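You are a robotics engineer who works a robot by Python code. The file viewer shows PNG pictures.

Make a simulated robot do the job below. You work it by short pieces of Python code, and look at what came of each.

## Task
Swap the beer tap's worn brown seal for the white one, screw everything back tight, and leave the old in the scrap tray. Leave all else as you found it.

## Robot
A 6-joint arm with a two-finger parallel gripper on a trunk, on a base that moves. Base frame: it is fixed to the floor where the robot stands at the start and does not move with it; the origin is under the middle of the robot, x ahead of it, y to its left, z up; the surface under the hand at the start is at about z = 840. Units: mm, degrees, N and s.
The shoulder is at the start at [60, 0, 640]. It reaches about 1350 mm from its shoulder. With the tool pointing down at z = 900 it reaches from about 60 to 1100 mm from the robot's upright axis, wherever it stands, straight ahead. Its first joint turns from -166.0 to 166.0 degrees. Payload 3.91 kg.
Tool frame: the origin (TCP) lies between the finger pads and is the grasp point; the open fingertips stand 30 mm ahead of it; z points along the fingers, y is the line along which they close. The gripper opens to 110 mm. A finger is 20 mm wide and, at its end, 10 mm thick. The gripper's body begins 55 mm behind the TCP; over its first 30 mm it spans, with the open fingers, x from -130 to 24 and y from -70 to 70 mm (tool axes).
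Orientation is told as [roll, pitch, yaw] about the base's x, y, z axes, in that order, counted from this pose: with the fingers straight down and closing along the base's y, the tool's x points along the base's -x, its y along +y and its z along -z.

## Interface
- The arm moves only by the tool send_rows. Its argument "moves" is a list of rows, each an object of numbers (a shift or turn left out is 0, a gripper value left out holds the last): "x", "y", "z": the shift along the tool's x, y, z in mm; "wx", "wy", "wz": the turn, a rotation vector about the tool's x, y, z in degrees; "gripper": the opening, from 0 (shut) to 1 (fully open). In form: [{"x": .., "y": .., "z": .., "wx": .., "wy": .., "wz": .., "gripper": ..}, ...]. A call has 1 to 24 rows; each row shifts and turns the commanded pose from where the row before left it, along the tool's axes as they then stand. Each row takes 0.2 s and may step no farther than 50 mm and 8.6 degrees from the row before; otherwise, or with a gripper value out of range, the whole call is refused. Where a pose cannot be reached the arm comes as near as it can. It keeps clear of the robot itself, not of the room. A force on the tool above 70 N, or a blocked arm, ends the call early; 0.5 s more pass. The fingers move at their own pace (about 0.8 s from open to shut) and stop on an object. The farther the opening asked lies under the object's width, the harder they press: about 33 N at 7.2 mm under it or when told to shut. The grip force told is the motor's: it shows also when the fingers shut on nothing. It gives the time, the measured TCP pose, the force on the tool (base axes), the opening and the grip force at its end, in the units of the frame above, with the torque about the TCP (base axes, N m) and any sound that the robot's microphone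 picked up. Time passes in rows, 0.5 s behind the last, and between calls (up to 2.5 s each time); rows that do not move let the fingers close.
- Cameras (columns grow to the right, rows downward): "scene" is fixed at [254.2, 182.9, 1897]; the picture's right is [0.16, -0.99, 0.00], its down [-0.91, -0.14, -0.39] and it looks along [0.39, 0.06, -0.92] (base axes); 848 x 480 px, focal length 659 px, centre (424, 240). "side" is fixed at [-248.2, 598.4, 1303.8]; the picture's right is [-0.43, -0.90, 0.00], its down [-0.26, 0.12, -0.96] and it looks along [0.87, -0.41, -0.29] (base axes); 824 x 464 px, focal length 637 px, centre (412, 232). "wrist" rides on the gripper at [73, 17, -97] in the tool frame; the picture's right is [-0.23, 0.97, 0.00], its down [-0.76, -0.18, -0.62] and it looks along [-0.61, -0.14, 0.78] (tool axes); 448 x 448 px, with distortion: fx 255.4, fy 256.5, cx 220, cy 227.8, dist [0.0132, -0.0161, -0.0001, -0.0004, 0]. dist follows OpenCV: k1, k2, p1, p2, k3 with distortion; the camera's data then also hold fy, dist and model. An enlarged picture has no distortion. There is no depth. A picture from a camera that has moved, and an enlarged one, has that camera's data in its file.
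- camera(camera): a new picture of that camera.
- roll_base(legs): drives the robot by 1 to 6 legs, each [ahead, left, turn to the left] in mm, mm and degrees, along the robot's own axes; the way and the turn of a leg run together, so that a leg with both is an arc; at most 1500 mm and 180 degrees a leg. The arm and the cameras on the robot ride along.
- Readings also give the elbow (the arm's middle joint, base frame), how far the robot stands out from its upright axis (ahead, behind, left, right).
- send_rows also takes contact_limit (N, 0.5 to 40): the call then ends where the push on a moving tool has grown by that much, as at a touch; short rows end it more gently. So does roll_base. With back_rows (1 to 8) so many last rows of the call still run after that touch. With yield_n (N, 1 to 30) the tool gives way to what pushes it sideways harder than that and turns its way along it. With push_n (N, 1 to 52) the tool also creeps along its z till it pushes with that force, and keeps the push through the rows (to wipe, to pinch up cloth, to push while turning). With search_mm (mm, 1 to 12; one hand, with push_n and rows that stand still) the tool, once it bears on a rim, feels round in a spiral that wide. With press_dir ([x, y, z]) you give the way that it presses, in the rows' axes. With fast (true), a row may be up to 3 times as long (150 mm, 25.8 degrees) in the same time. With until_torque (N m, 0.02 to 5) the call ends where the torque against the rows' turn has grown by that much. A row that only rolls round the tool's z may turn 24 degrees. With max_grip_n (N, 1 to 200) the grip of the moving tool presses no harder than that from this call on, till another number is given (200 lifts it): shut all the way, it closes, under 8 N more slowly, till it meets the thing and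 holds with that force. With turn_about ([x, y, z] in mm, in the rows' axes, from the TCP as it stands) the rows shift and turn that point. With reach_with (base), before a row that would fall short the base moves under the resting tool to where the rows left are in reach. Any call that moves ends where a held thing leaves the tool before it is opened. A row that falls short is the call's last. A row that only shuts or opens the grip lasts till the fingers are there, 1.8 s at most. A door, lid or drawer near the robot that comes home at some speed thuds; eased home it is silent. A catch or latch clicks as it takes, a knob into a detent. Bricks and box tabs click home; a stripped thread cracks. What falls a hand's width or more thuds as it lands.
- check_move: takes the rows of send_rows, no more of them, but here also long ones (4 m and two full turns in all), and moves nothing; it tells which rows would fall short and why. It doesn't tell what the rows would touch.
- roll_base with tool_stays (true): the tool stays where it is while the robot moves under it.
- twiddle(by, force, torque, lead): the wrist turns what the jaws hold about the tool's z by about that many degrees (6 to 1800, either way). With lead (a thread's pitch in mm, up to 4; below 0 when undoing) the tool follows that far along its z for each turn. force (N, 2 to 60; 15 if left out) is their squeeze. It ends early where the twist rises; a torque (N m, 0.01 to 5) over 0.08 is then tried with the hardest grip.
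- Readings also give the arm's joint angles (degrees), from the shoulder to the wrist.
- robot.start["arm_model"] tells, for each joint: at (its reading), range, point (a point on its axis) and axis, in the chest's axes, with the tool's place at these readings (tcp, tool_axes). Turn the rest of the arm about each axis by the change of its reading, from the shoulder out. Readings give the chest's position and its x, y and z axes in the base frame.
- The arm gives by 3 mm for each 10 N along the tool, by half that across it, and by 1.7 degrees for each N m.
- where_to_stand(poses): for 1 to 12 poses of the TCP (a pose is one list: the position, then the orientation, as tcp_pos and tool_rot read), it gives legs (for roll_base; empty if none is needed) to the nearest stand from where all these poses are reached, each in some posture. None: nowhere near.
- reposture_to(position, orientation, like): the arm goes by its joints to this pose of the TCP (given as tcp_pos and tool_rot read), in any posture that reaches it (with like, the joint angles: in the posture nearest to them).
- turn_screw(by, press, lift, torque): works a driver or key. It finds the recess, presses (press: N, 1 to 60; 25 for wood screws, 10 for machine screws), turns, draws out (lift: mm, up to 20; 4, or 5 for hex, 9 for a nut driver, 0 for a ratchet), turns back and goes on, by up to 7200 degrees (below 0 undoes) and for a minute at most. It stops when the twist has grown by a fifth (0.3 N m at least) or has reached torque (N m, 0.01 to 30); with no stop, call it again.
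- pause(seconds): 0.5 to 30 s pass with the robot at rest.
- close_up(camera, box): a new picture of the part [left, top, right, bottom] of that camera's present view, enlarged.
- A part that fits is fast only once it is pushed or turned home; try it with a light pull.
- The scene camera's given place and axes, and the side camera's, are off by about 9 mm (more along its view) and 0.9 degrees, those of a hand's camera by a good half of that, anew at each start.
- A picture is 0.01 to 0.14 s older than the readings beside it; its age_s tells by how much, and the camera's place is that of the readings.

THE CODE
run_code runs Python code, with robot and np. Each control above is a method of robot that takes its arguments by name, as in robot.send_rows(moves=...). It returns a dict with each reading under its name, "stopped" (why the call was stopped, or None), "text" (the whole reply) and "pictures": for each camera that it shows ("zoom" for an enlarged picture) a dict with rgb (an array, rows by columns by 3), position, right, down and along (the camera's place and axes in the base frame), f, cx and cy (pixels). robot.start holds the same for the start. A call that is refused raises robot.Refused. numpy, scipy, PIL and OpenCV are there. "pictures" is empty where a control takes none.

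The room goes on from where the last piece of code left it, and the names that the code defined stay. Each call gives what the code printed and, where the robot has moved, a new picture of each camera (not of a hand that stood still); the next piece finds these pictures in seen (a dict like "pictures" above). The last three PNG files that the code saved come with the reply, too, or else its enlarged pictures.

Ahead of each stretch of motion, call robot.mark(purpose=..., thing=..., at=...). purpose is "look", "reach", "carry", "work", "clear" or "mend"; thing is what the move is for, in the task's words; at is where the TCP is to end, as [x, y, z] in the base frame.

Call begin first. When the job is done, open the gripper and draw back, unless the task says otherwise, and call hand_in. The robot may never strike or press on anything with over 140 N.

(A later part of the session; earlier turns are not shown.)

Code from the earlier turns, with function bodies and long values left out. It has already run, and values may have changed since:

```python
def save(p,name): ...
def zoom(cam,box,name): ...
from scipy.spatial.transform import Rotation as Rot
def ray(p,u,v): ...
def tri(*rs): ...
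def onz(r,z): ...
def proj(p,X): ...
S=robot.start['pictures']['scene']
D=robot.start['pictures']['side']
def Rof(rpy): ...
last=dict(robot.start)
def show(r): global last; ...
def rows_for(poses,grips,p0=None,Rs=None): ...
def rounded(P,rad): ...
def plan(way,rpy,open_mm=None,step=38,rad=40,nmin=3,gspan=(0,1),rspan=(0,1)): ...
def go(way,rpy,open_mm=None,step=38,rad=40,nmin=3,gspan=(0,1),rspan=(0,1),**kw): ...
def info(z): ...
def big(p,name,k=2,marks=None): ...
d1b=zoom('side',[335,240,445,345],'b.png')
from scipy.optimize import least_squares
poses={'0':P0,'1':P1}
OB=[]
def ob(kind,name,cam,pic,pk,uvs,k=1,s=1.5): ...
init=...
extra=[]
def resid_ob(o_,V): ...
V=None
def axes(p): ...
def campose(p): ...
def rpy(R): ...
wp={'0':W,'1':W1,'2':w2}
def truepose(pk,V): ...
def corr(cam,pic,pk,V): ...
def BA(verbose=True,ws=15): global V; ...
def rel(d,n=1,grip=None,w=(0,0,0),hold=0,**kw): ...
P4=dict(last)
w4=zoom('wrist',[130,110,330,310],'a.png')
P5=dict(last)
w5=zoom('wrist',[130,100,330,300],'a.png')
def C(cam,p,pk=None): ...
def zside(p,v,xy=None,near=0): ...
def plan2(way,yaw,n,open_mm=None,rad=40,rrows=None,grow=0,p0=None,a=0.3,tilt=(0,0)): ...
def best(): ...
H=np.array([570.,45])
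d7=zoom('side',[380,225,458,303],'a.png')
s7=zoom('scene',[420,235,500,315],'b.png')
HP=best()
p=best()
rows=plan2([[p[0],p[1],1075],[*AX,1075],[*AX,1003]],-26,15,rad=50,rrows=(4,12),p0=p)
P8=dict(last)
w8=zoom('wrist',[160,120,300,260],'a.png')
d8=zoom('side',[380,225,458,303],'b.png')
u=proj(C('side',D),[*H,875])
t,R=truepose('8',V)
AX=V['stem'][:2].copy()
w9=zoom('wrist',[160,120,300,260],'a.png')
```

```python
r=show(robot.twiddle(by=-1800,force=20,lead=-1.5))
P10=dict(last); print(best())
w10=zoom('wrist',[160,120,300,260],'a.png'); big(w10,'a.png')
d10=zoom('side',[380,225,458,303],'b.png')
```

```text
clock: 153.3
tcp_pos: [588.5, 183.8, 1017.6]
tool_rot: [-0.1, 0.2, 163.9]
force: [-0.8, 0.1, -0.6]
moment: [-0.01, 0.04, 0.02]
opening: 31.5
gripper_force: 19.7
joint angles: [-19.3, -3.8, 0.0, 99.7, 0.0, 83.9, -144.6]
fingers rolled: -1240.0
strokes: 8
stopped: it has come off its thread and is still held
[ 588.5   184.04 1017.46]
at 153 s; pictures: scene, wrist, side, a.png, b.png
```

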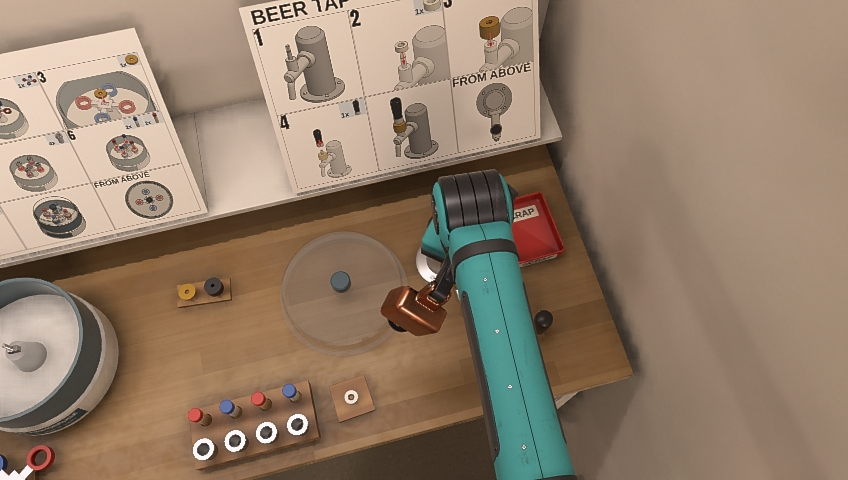

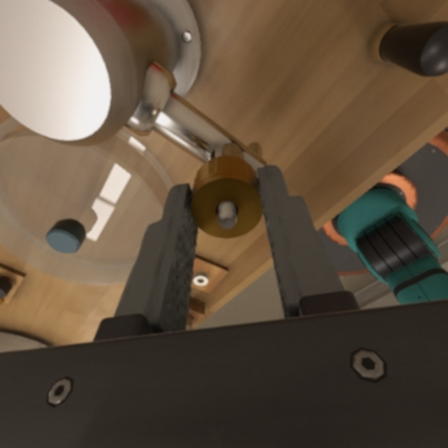

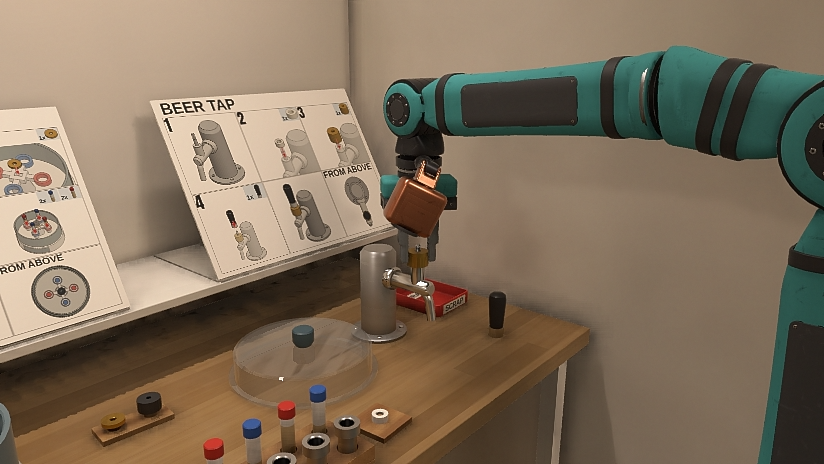

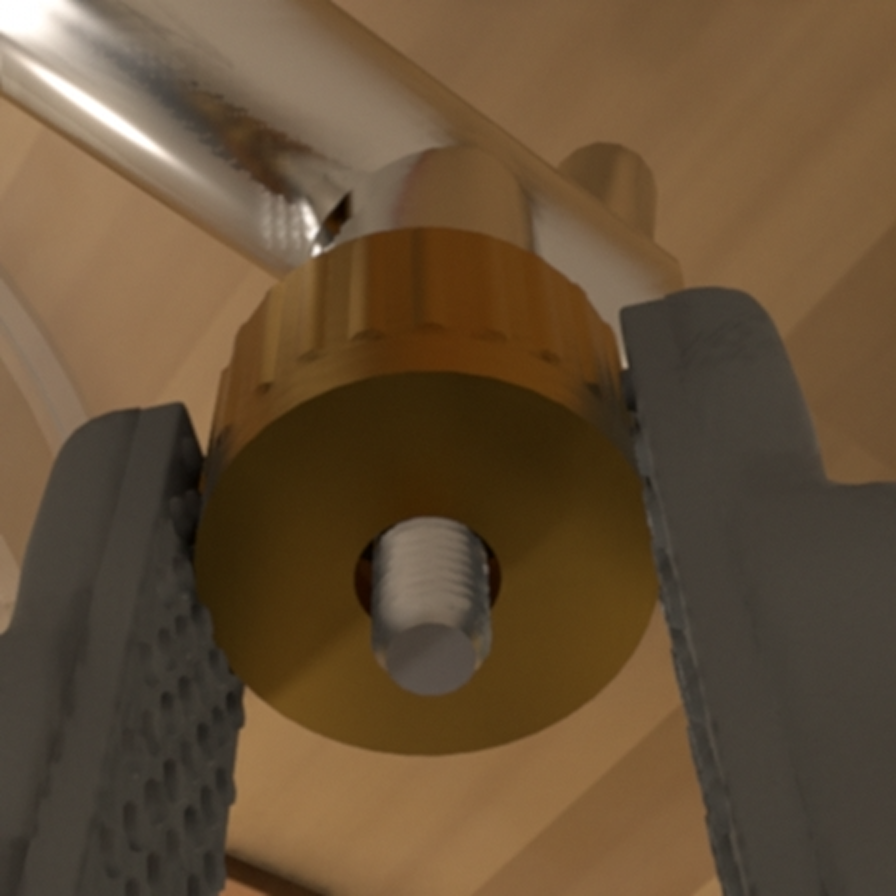

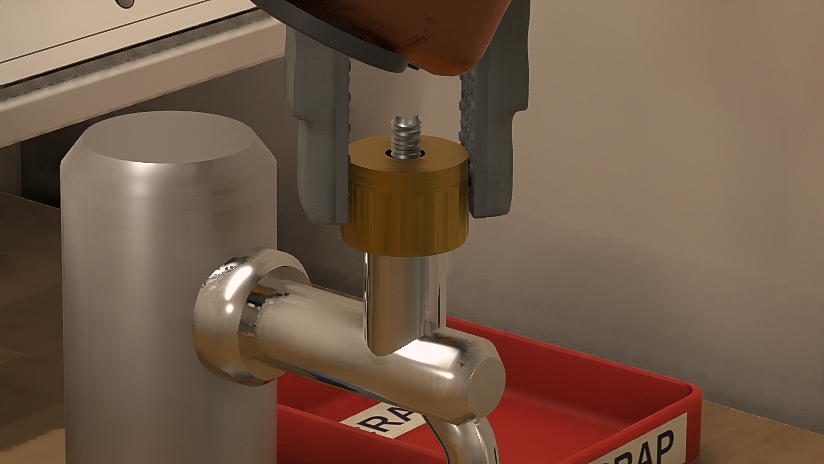

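```python
N=np.array([455.,185]); p=best()
robot.mark(purpose='carry',thing='brass bonnet nut to the bench',at=[*N,877])
R=Rof(last['tool_rot'])
up=rows_for([(p+[0,0,z],R) for z in (4,12,22,33)],[None]*4,p0=p)
p1=p+[0,0,33]
rows=up+plan2([[p[0],p[1],1090],[*N,1075],[*N,887]],154,13,rad=26,rrows=(3,9),p0=p1,a=0.22)
print(robot.check_move(moves=rows)['text'])
r=show(robot.send_rows(moves=rows))
if not r['stopped']:
    r=rel([0,0,-14],n=10,contact_limit=2.5)
NP=best(); print(NP)
w11=zoom('wrist',[160,120,300,260],'a.png'); big(w11,'a.png')
d11=zoom('side',[380,225,458,303],'b.png'); big(d11,'b.png')
s11=zoom('scene',[420,235,500,315],'c.png')
```

```text
every row is in reach
clock: 157.7
tcp_pos: [456.1, 185.4, 887.6]
tool_rot: [0.1, -0.1, 154.1]
force: [-0.7, 0.1, -0.9]
moment: [0.02, 0.0, -0.02]
opening: 31.4
gripper_force: 33.0
joint angles: [-25.1, -13.9, 0.0, 122.7, -0.1, 71.3, -129.0]
joints allow a turn about the tool's z of: [300.0, -40.0]
clock: 160.3
tcp_pos: [454.8, 183.7, 877.9]
tool_rot: [0.1, 0.0, 154.1]
force: [-0.2, -0.1, 0.2]
moment: [-0.01, -0.03, 0.02]
opening: 31.4
gripper_force: 32.6
joint angles: [-25.1, -13.6, 0.0, 123.6, -0.1, 70.0, -129.0]
joints allow a turn about the tool's z of: [300.0, -40.0]
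stopped in row 10: the force on the tool changed by as much as was asked; the commanded pose now lies on the row's line, as far along as the tool got
[454.78 183.92 877.48]
at 160 s; pictures: scene, wrist, side, a.png, b.png, c.png
```

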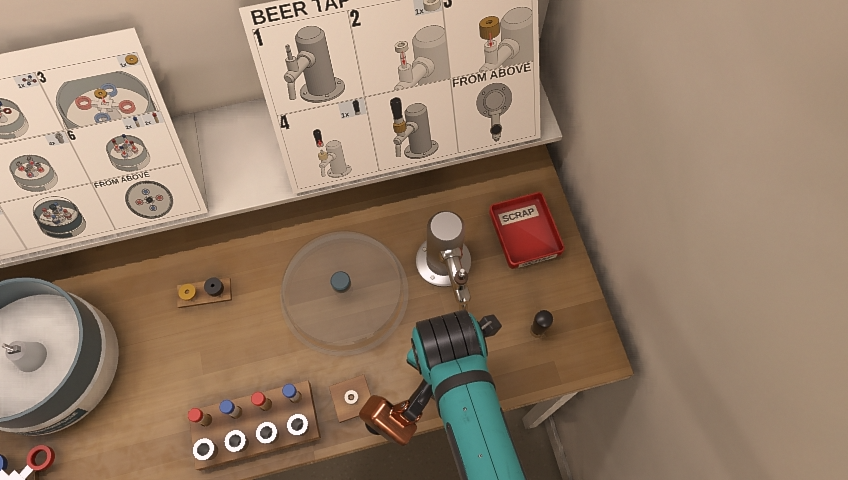

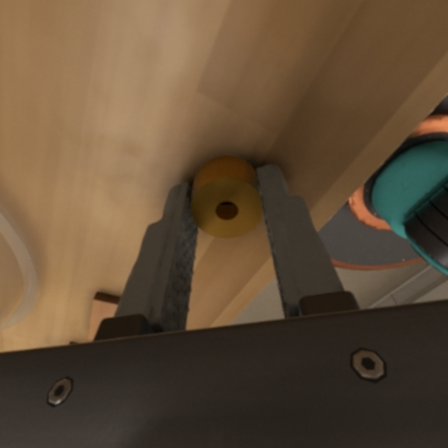

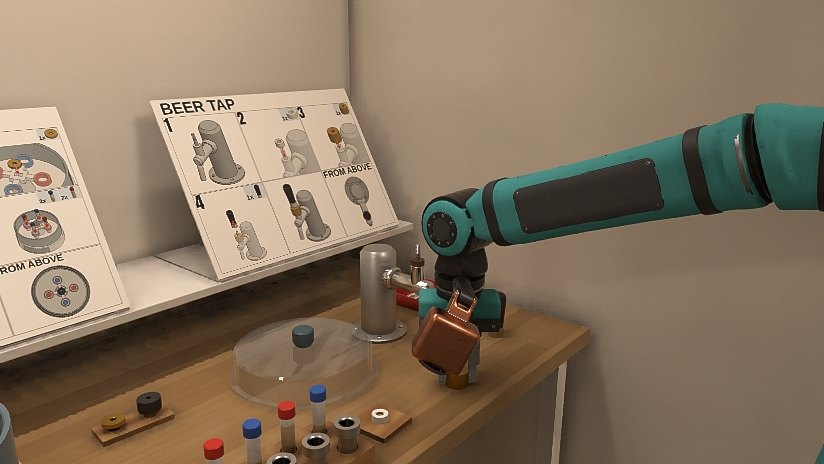

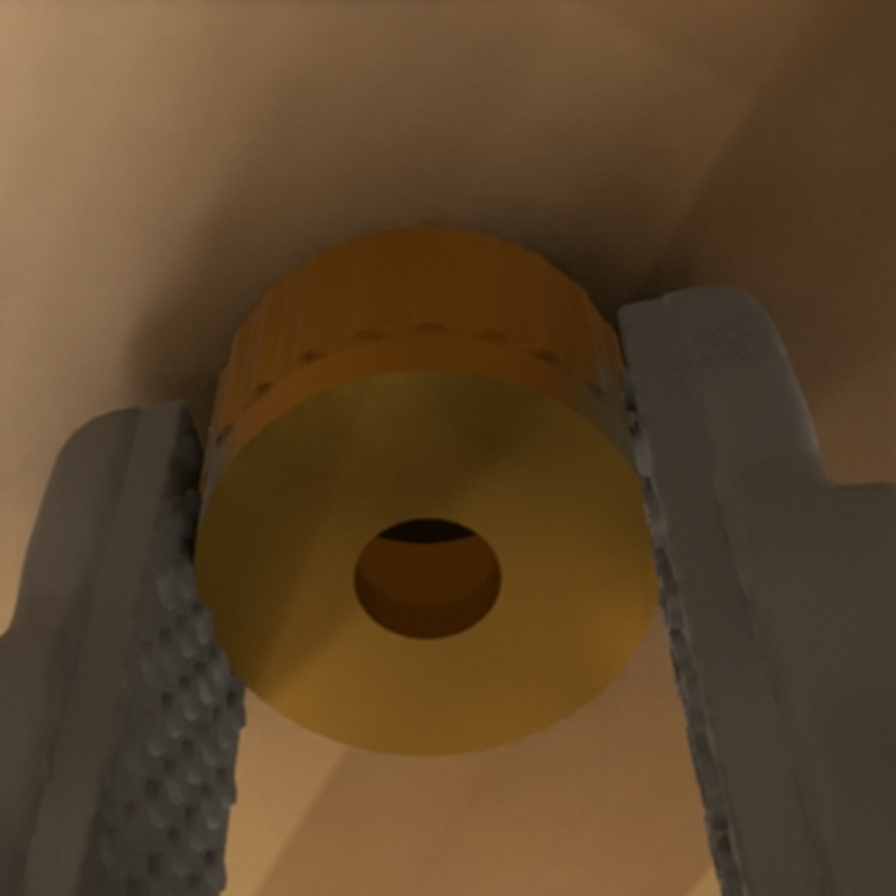

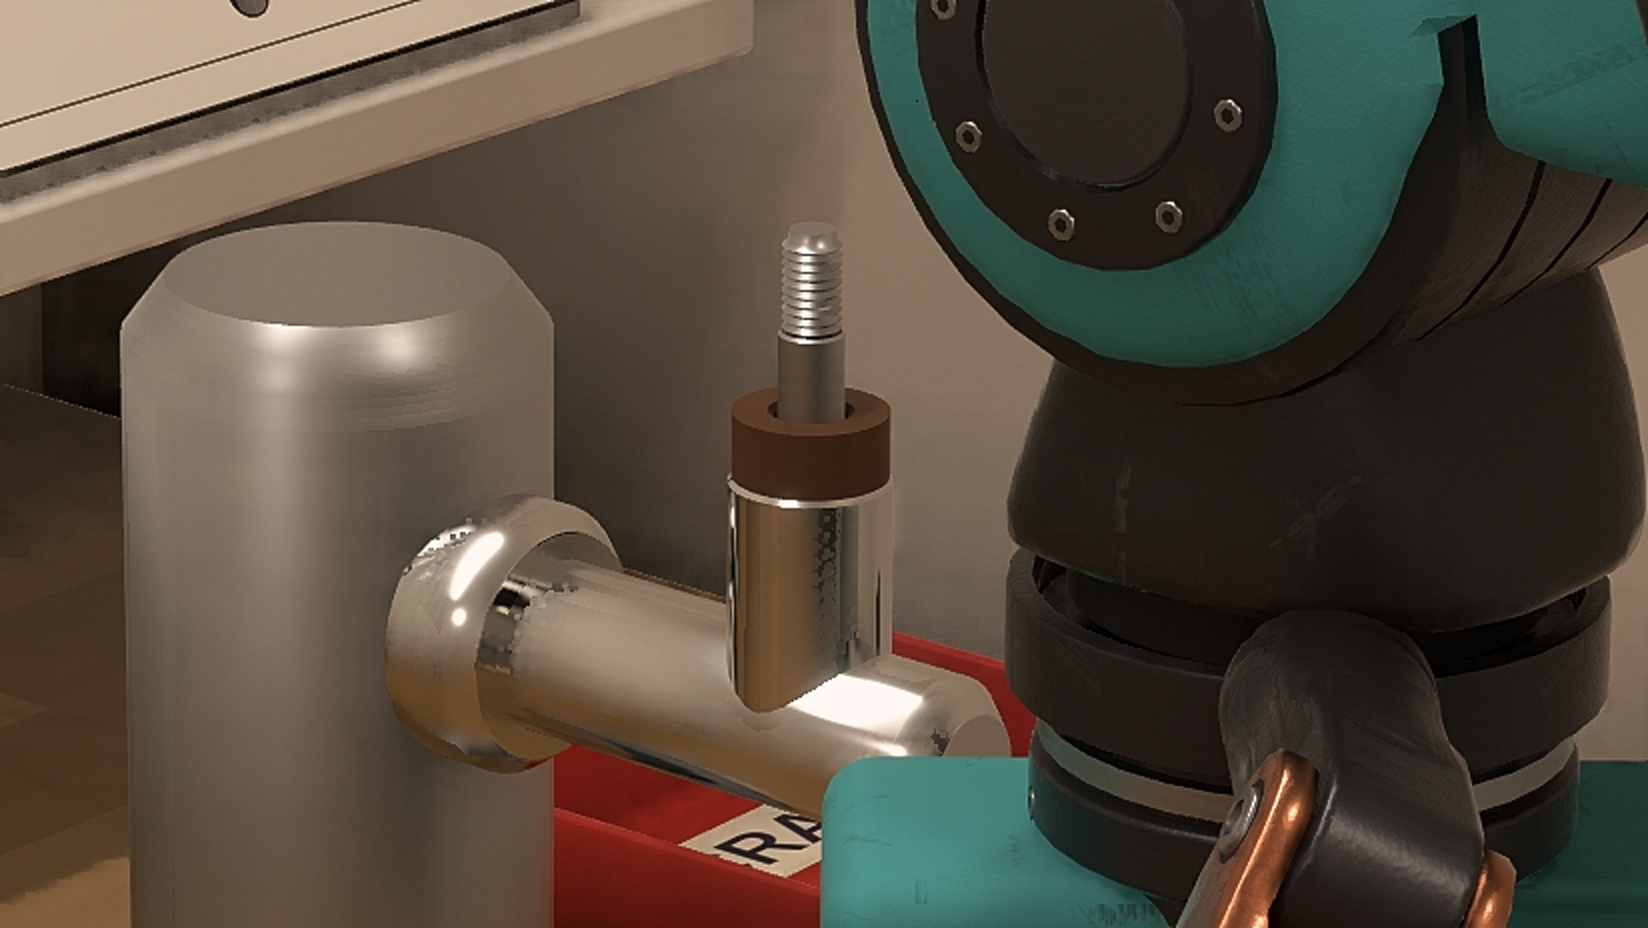

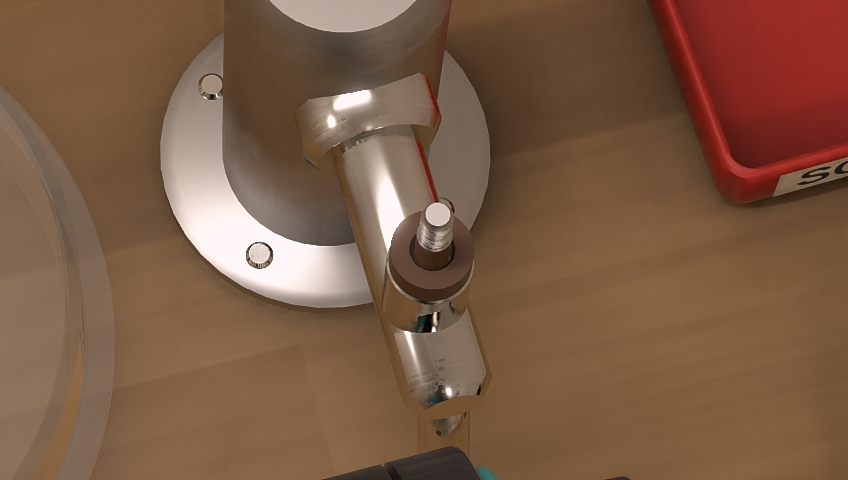

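```python
zt=zside(d11,436/2,near=10.2); zb_=zside(d11,500/2,near=10.2); print('seal top/bottom',zt,zb_)
ZNECK=zb_
robot.mark(purpose='clear',thing='brass bonnet nut',at=[*NP])
r=show(robot.send_rows(moves=[dict(gripper=44/110)]))
p=(best()+NP)/2
zg=ZNECK+32.5
rows=plan2([[p[0],p[1],1085],[*AX,1085],[*AX,zg]],154,15,rad=42,p0=p,open_mm=33,grow=5)
robot.mark(purpose='reach',thing='worn brown seal',at=[*AX,zg])
r=show(robot.send_rows(moves=rows))
P12=dict(last); print(best())
w12=zoom('wrist',[160,120,300,260],'a.png'); big(w12,'a.png')
d12=zoom('side',[380,225,458,303],'b.png')
```

```text
seal top/bottom 988.6974264193806 979.8742114775536
clock: 160.9
tcp_pos: [454.6, 183.9, 877.8]
tool_rot: [0.2, 0.0, 154.1]
force: [0.9, -0.5, 0.5]
mean force: [0.27, -0.21, 0.0]
moment: [-0.03, 0.02, 0.03]
opening: 43.3
gripper_force: 0.1
joint angles: [-25.1, -13.6, 0.0, 123.6, -0.1, 70.1, -129.0]
joints allow a turn about the tool's z of: [300.0, -40.0]
clock: 164.4
tcp_pos: [591.2, 183.3, 1013.3]
tool_rot: [0.2, -0.1, 154.1]
force: [0.7, 0.2, 0.3]
moment: [0.01, 0.05, 0.03]
opening: 32.6
gripper_force: 0.0
joint angles: [-19.2, -3.5, 0.0, 99.9, -0.1, 83.7, -134.9]
joints allow a turn about the tool's z of: [300.0, -30.0]
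[ 590.11  183.58 1012.48]
at 164 s; pictures: scene, wrist, side, a.png, b.png
```

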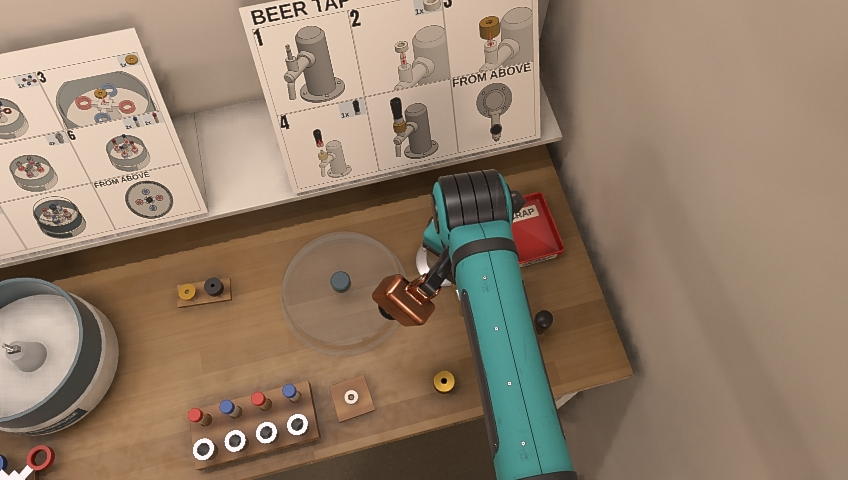

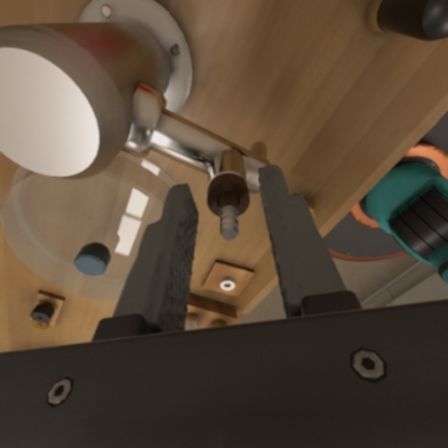

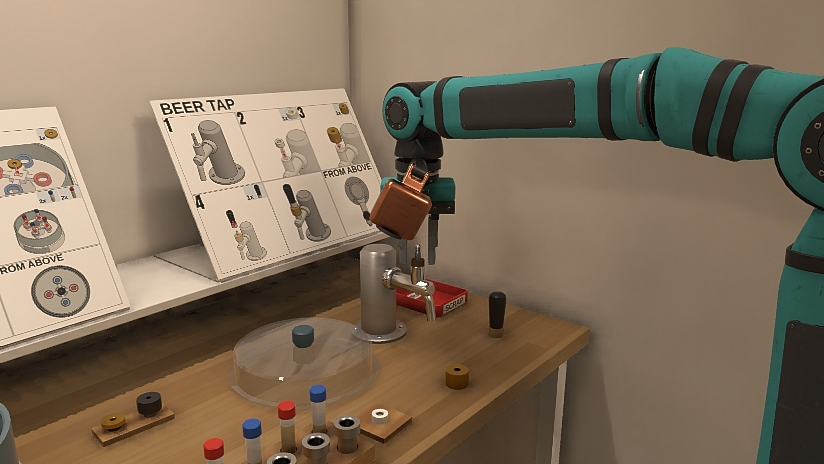

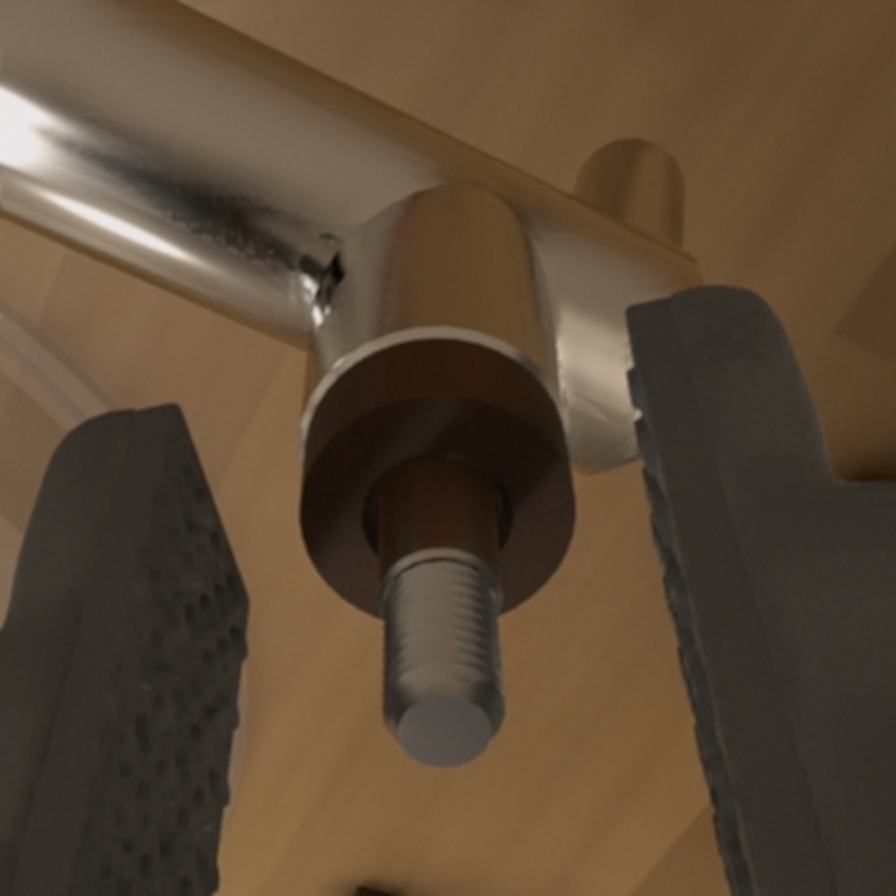

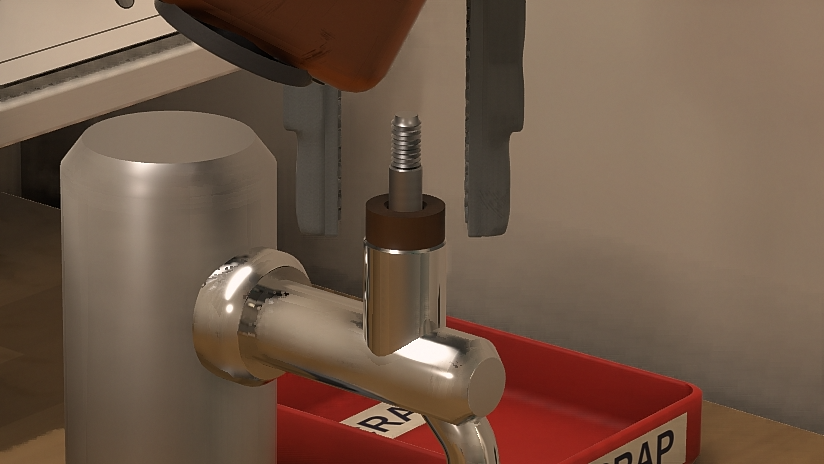

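```python
def localpose(pk):
    # refine only this pose
    obs=[o for o in OB if o[4]==pk]; cp=campose(wp[pk])
    def f(e):
        Vv=dict(V); Vv['pose_'+pk]=e; t,R=truepose(pk,Vv)
        return np.concatenate([resid_ob(o,Vv) for o in obs]+[e/[1,1,1,.15,.15,.15],t-cp[0],Rot.from_matrix(R@cp[1].T).as_rotvec(degrees=True)/.15])
    s=least_squares(f,np.zeros(6)); V['pose_'+pk]=s.x; t,R=truepose(pk,V); print('true',t,rpy(R),'cost',s.cost); return t,R
poses['12']=P12; wp['12']=w12
ob('pt','stem','wrist',w12,'12',(444,732),2,1)
ob('fin',(-1,-1),'side',d12,'12',(337,235.5));ob('fin',(-1,1),'side',d12,'12',(469,237))
t,R=localpose('12'); print('stem in tool',R.T@(V['stem']-t))
qs=C('scene',S)
for uv in [(490,205),(542,192),(565,249),(510,266)]: print('rim',onz(ray(qs,*uv),863))
print('tray FR',tri(ray(qs,565,249),ray(C('side',d1b),1505/2,440/2)))
print('shelf corner',tri(ray(qs,562,137),ray(C('side',D),410,222)))
print('shelf edge',[onz(ray(qs,*uv),955) for uv in [(562,137),(420,172),(180,228)]])
# wall: where it meets the floor in the scene picture
print('wall foot',[onz(ray(qs,*uv),0) for uv in [(547,430),(562,478)]])
s12=zoom('scene',[470,130,650,400],'a.png')
```

```text
true [ 589.96  183.72 1012.91] [  0.13  -0.12 154.14] cost 2.6376020706432417
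stem in tool [-1.35  0.64 -1.01]
rim [776.7  153.61 863.  ]
rim [818.43  65.23 863.  ]
rim [715.23  14.86 863.  ]
rim [667.73 104.66 863.  ]
tray FR (array([714.83,  16.03, 865.25]), [1.0, 1.0])
shelf corner (array([876.3 ,  57.  , 962.41]), [3.81, 3.81])
shelf edge [array([878.9,  52.8, 955. ]), array([770.88, 278.55, 955.  ]), array([605.03, 637.91, 955.  ])]
wall foot [array([ 538.8, -122.4,    0. ]), array([ 418.86, -175.49,    0.  ])]
at 164 s; pictures: a.png
```

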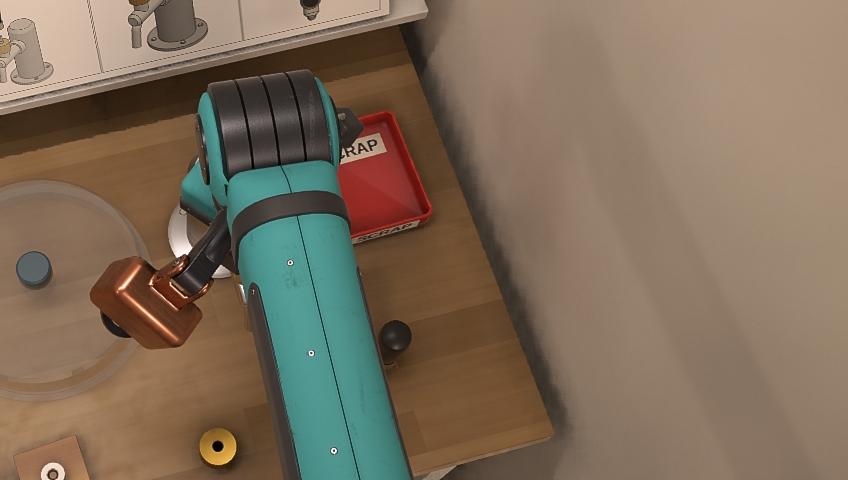

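```python
r=show(robot.send_rows(moves=[dict(x=-1.35,y=0.64,z=1.0),dict(x=0),dict(gripper=0)],max_grip_n=20))
print(best())
robot.mark(purpose='carry',thing='worn brown seal to the scrap tray',at=[730,85,875])
R=Rof(last['tool_rot'])
up=rows_for([(np.array([0,0,z]),R) for z in (2,6,13,22,32,42)],[None]*6,p0=np.zeros(3))
r=show(robot.send_rows(moves=up))
w13=zoom('wrist',[160,120,300,260],'a.png'); big(w13,'a.png')
d13=zoom('side',[380,210,458,288],'b.png'); P13=dict(last)
```

```text
clock: 165.9
tcp_pos: [588.9, 183.6, 1011.9]
tool_rot: [-0.1, -0.4, 154.1]
force: [0.7, -0.5, 0.6]
mean force: [0.01, -0.27, -0.25]
moment: [-0.02, 0.0, 0.01]
opening: 19.4
gripper_force: 19.1
joint angles: [-19.1, -3.7, 0.0, 100.1, 0.3, 83.6, -135.0]
joints allow a turn about the tool's z of: [300.0, -30.0]
[ 588.31  183.08 1011.76]
clock: 167.6
tcp_pos: [588.0, 183.9, 1052.5]
tool_rot: [-0.1, -0.4, 154.1]
force: [0.6, 0.0, -0.1]
moment: [0.0, -0.01, -0.02]
opening: 19.4
gripper_force: 19.6
joint angles: [-19.1, -3.7, 0.0, 96.0, 0.3, 87.8, -135.1]
joints allow a turn about the tool's z of: [300.0, -30.0]
at 168 s; pictures: scene, wrist, side, a.png, b.png
```

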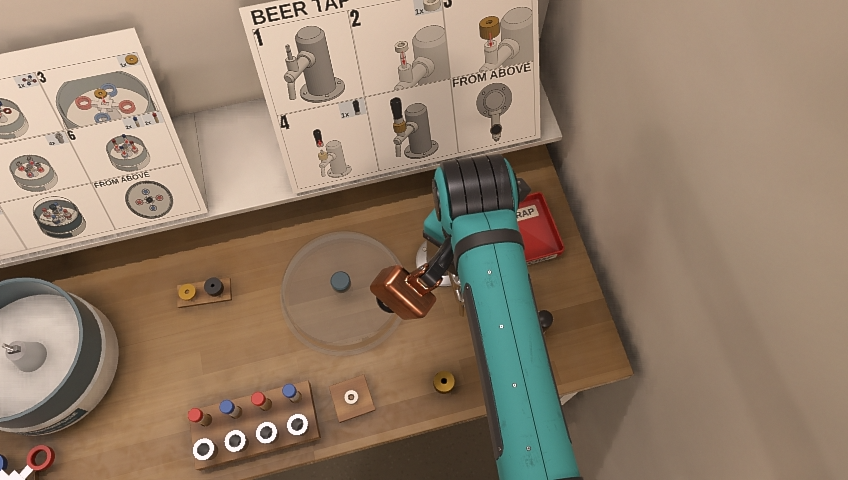

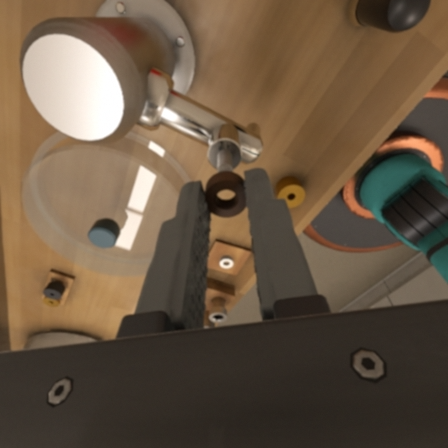

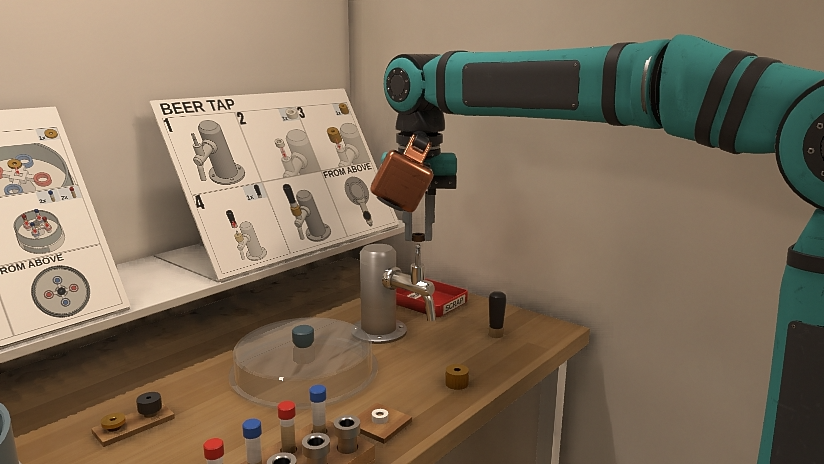

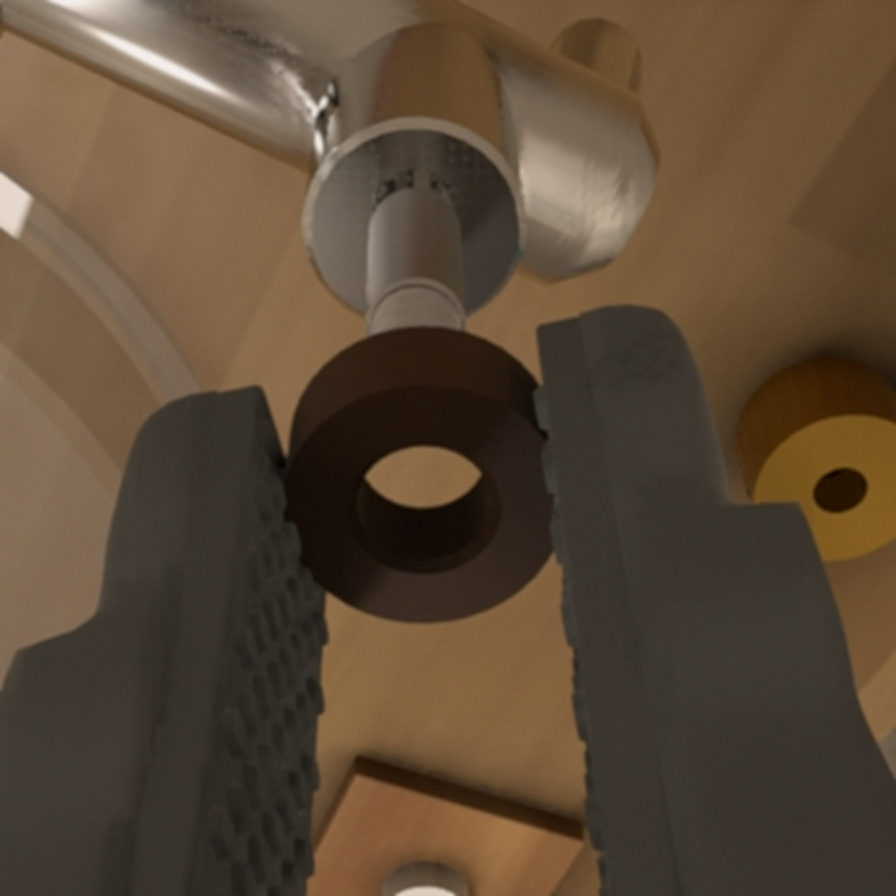

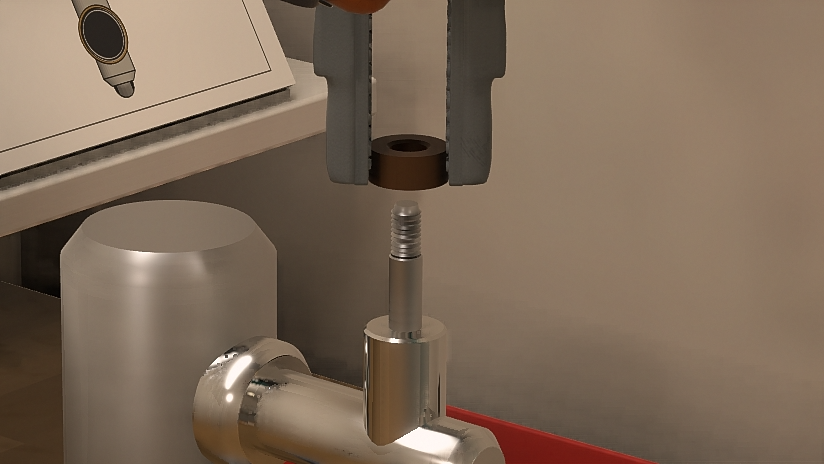

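```python
T=np.array([730.,85]); p=best()
rows=plan2([[p[0],p[1],1072],[*T,1062],[*T,885]],173,14,rad=50,rrows=(1,8),p0=p)
print(robot.check_move(moves=rows)['text'])
r=show(robot.send_rows(moves=rows))
if not r['stopped'] and np.linalg.norm(r['force'])<3:
    r=rel([0,0,-16],n=10,contact_limit=2.5)
print(best())
w14=zoom('wrist',[110,70,350,310],'a.png'); big(w14,'a.png')
```

```text
every row is in reach
clock: 170.7
tcp_pos: [730.6, 83.3, 886.3]
tool_rot: [0.2, 0.3, 173.0]
force: [0.6, 0.3, -0.1]
moment: [0.0, -0.01, 0.0]
opening: 19.4
gripper_force: 19.3
joint angles: [-7.2, 8.8, 0.0, 99.1, -0.2, 71.6, -165.6]
joints allow a turn about the tool's z of: [330.0, 0.0]
clock: 173.0
tcp_pos: [729.8, 84.8, 874.6]
tool_rot: [0.2, 0.3, 173.0]
force: [0.4, -1.1, 1.1]
moment: [-0.05, 0.02, 0.02]
opening: 19.4
gripper_force: 19.2
joint angles: [-7.3, 9.0, 0.0, 100.1, -0.2, 70.5, -165.6]
joints allow a turn about the tool's z of: [330.0, 0.0]
stopped in row 9: the force on the tool changed by as much as was asked; the commanded pose now lies on the row's line, as far along as the tool got
[730.55  84.62 875.08]
at 173 s; pictures: scene, wrist, side, a.png
```

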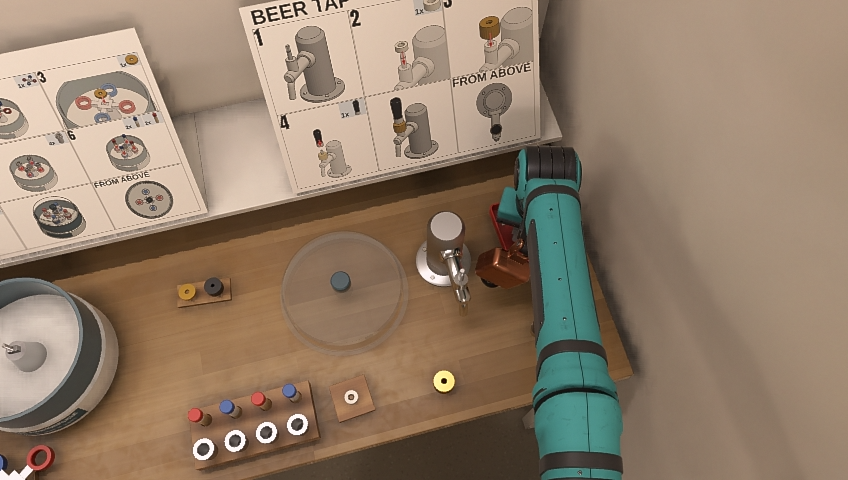

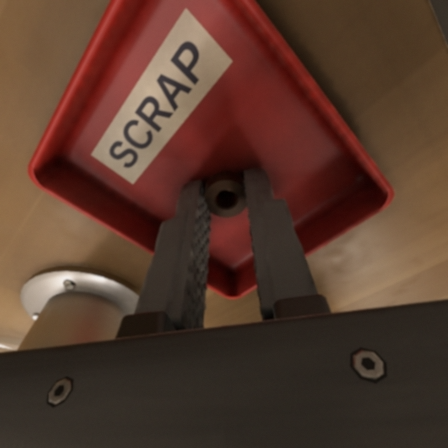

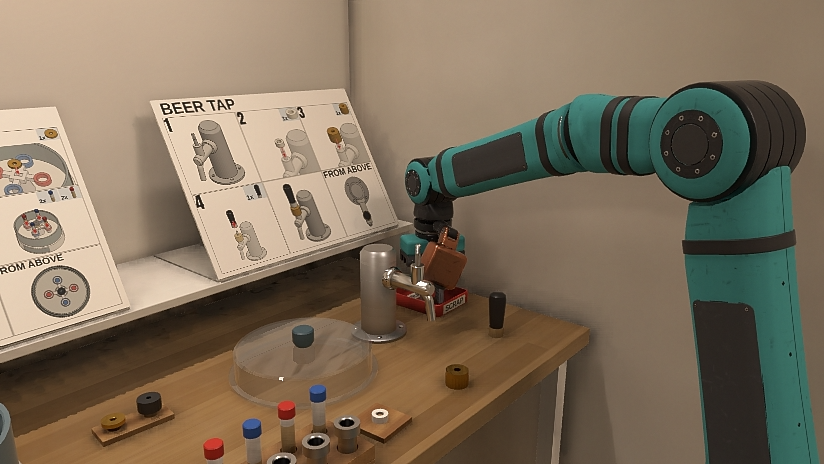

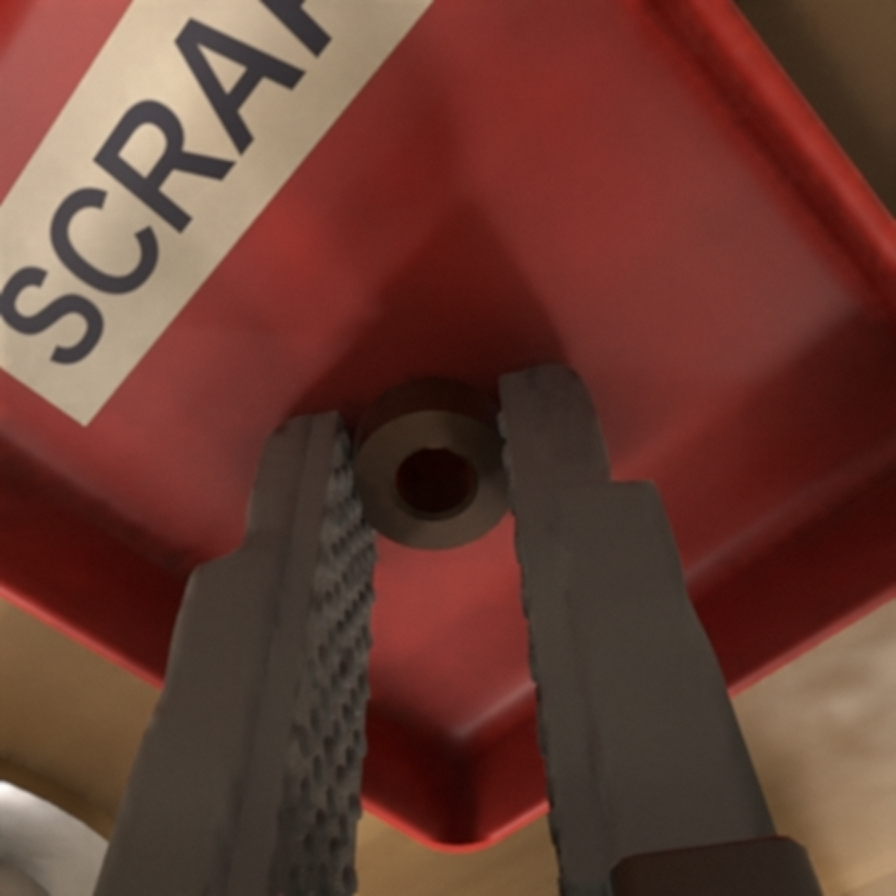

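```python
p=best()
robot.mark(purpose='clear',thing='worn brown seal',at=[*p])
r=show(robot.send_rows(moves=[dict(gripper=34/110)]))
p=(best()+p)/2
WS=V['seal'][:2].copy()
rows=plan2([[p[0],p[1],1085],[*WS,1075],[*WS,883]],154,20,rad=70,rrows=(6,13),p0=p,a=0.22)
print(robot.check_move(moves=rows)['text'],max(np.linalg.norm([q['x'],q['y'],q['z']]) for q in rows))
robot.mark(purpose='reach',thing='white seal',at=[*WS,880])
r=show(robot.send_rows(moves=rows))
P15=dict(last); print(best())
w15=zoom('wrist',[160,120,300,260],'a.png'); big(w15,'a.png')
d15=zoom('side',[341,370,419,448],'b.png')
```

```text
clock: 173.6
tcp_pos: [729.8, 82.6, 875.9]
tool_rot: [0.3, 0.2, 173.0]
force: [0.4, -0.1, -0.2]
mean force: [0.45, -0.06, 0.66]
moment: [-0.02, -0.02, -0.04]
opening: 34.2
gripper_force: 0.1
joint angles: [-7.2, 9.0, 0.0, 100.1, -0.2, 70.5, -165.6]
joints allow a turn about the tool's z of: [330.0, 0.0]
every row is in reach 48.26675821762622
clock: 178.1
tcp_pos: [407.0, 328.1, 884.9]
tool_rot: [-0.1, 0.0, 153.9]
force: [-0.5, 0.2, 0.1]
moment: [-0.02, 0.03, -0.03]
opening: 34.2
gripper_force: 0.0
joint angles: [-43.4, -9.9, 0.0, 119.6, 0.0, 70.0, -110.5]
joints allow a turn about the tool's z of: [280.0, -60.0]
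[407.03 328.07 883.52]
at 178 s; pictures: scene, wrist, side, a.png, b.png
```

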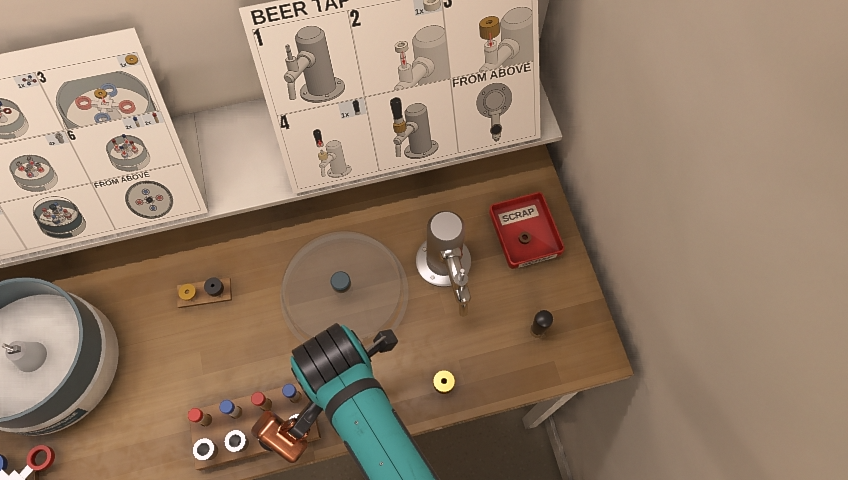

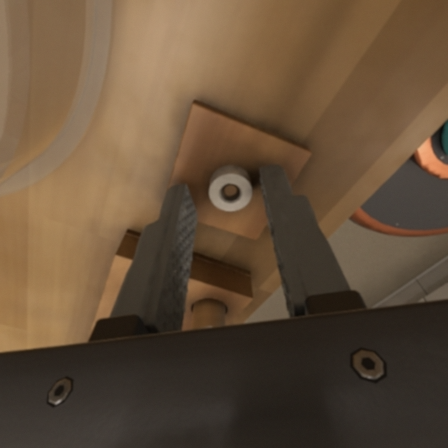

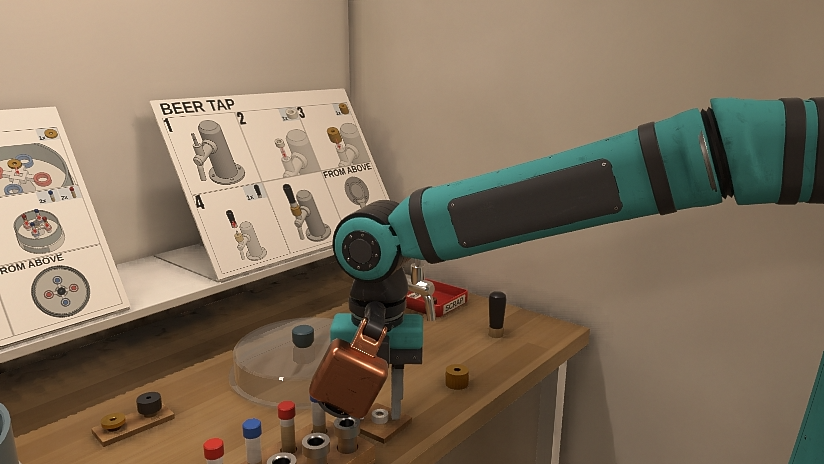

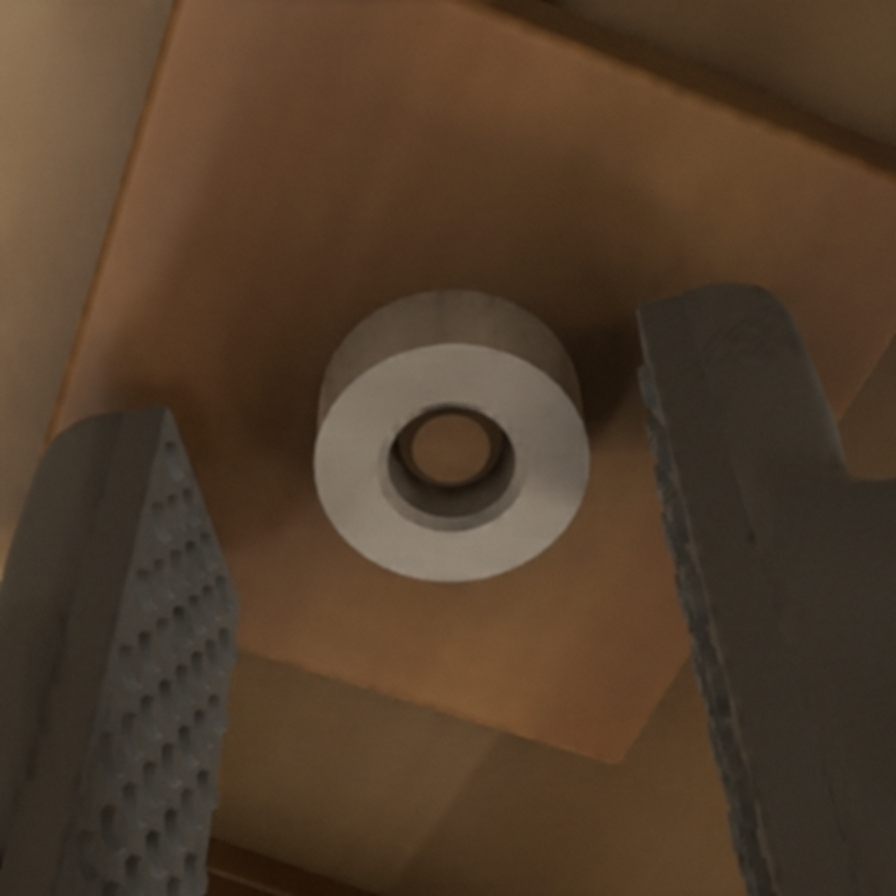

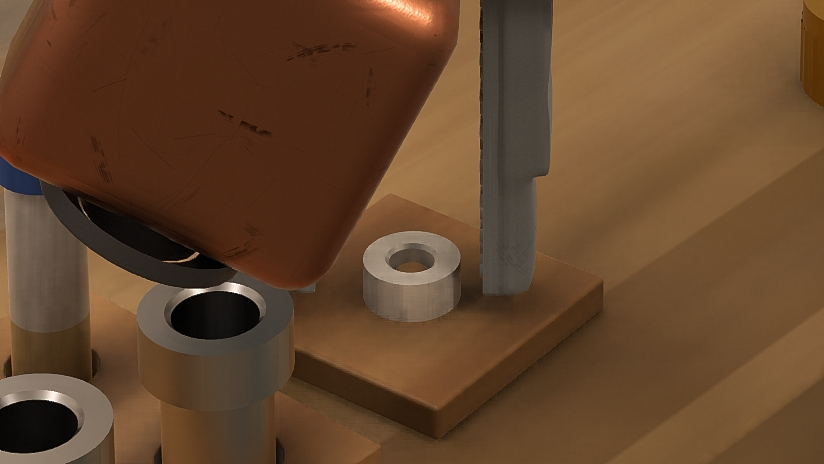

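```python
poses['15']=P15; wp['15']=w15
init['seal']=[406,325,857,10.2]; V['seal']=np.r_[V['seal'][:3],10.2]
ob('circ','seal','wrist',w15,'15',[(314.5,463),(589,461),(451,344),(452,581)],2,.8)
ob('fin',(-1,-1),'side',d15,'15',(314,292));ob('fin',(-1,1),'side',d15,'15',(485.5,296))
ob('pt','bTR','wrist',seen['wrist'],'15',(192.5,101),s=.8);ob('pt','bBR','wrist',seen['wrist'],'15',(311.5,152.5),s=.8);ob('pt','bBL','wrist',w15,'15',(618,766),2,2)
BA()
t,R=truepose('15',V); print('seal in tool',R.T@(V['seal'][:3]-t))
```

```text
cam_scene [-5.61  1.25 19.58 -0.14 -0.1   0.87] +- [2.63 2.28 1.99 0.12 0.14 0.13]
cam_side [-12.29   2.73   5.48  -0.5   -0.36  -0.23] +- [2.   1.67 1.83 0.08 0.12 0.12]
cam_wrist [-7.42 -3.35 16.11  0.75 -0.24  0.41] +- [0.33 0.23 0.37 0.08 0.12 0.1 ]
fin [ 9.49  1.01 30.  ] +- [0.1  0.09 0.1 ]
pose_0 [ 398.97  483.23 1246.93] [-0.09  0.04 -0.03] +- [0.62 0.59 0.62 0.08 0.09 0.09]
pose_1 [ 588.67  184.21 1135.05] [  0.16  -0.14 -25.81] +- [0.38 0.35 0.42 0.08 0.08 0.1 ]
pose_2 [ 587.52  184.87 1062.96] [ -0.03  -0.03 -26.38] +- [0.36 0.34 0.4  0.09 0.09 0.1 ]
pose_8 [ 588.95  183.47 1004.11] [  0.14  -0.07 -26.16] +- [0.37 0.35 0.4  0.09 0.1  0.11]
pose_5 [ 588.32  184.37 1075.33] [ -0.35   0.28 163.23] +- [0.47 0.4  0.63 0.11 0.1  0.11]
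pose_4 [ 588.82  183.93 1068.98] [-0.26  1.13  3.61] +- [0.42 0.36 0.62 0.1  0.1  0.1 ]
pose_12 [ 590.04  183.71 1012.74] [  0.13  -0.12 154.14] +- [0.4  0.35 0.42 0.11 0.11 0.11]
pose_15 [406.88 327.72 883.76] [ -0.17   0.03 153.88] +- [0.51 0.47 0.62 0.11 0.11 0.1 ]
seal [406.54 325.56 856.32  10.52] +- [0.51 0.47 0.67 0.08]
bTR [447.34 313.69 846.62] +- [0.54 0.51 0.68]
bBR [395.08 285.18 846.59] +- [0.56 0.52 0.69]
bBL [366.16 336.9  846.67] +- [0.59 0.56 0.69]
blue [390.46 410.87 921.5 ] +- [0.63 0.56 0.85]
sA [630.35 232.19 848.25] +- [0.59 0.47 0.78]
sB [679.52 254.75 848.24] +- [0.71 0.55 0.78]
knob [575.36 375.43 912.7 ] +- [1.67 0.92 1.53]
blk [544.18 590.98 872.29] +- [1.27 0.94 1.53]
yel [529.96 634.95 860.31] +- [1.49 1.03 1.62]
tc [ 522.96 -118.55  837.68] +- [1.28 2.04 2.34]
coltop [665.73 219.11 990.04  23.88] +- [0.55 0.45 0.63 0.17]
hcone [ 588.53  183.71 1072.84   13.37] +- [0.33 0.32 0.47 0.09]
nuttop [588.53 183.7  993.79  16.34] +- [0.32 0.31 0.5  0.08]
stem [ 588.54  183.73 1013.76] +- [0.33 0.31 0.44]
cost 37.649627628925295
seal in tool [ 0.63  2.17 27.43]
at 178 s; pictures: none, as the robot has not moved
```

```python
r=show(robot.send_rows(moves=[dict(x=0.4,y=1.4,z=2.6),dict(x=0.23,y=0.77,z=2.0),dict(x=0),dict(gripper=0)],max_grip_n=20))
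print(best())
w16=zoom('wrist',[160,120,300,260],'a.png'); big(w16,'a.png')
d16=zoom('side',[341,370,419,448],'b.png')
```

```text
clock: 179.6
tcp_pos: [407.4, 325.0, 881.0]
tool_rot: [0.0, -0.1, 153.9]
force: [-0.1, 0.3, -0.1]
mean force: [-0.09, 0.08, -0.04]
moment: [-0.01, 0.01, -0.01]
opening: 19.6
gripper_force: 18.9
joint angles: [-43.1, -9.9, 0.0, 120.1, 0.0, 69.7, -110.7]
joints allow a turn about the tool's z of: [280.0, -60.0]
[407.1  324.56 880.44]
at 180 s; pictures: scene, wrist, side, a.png, b.png
```

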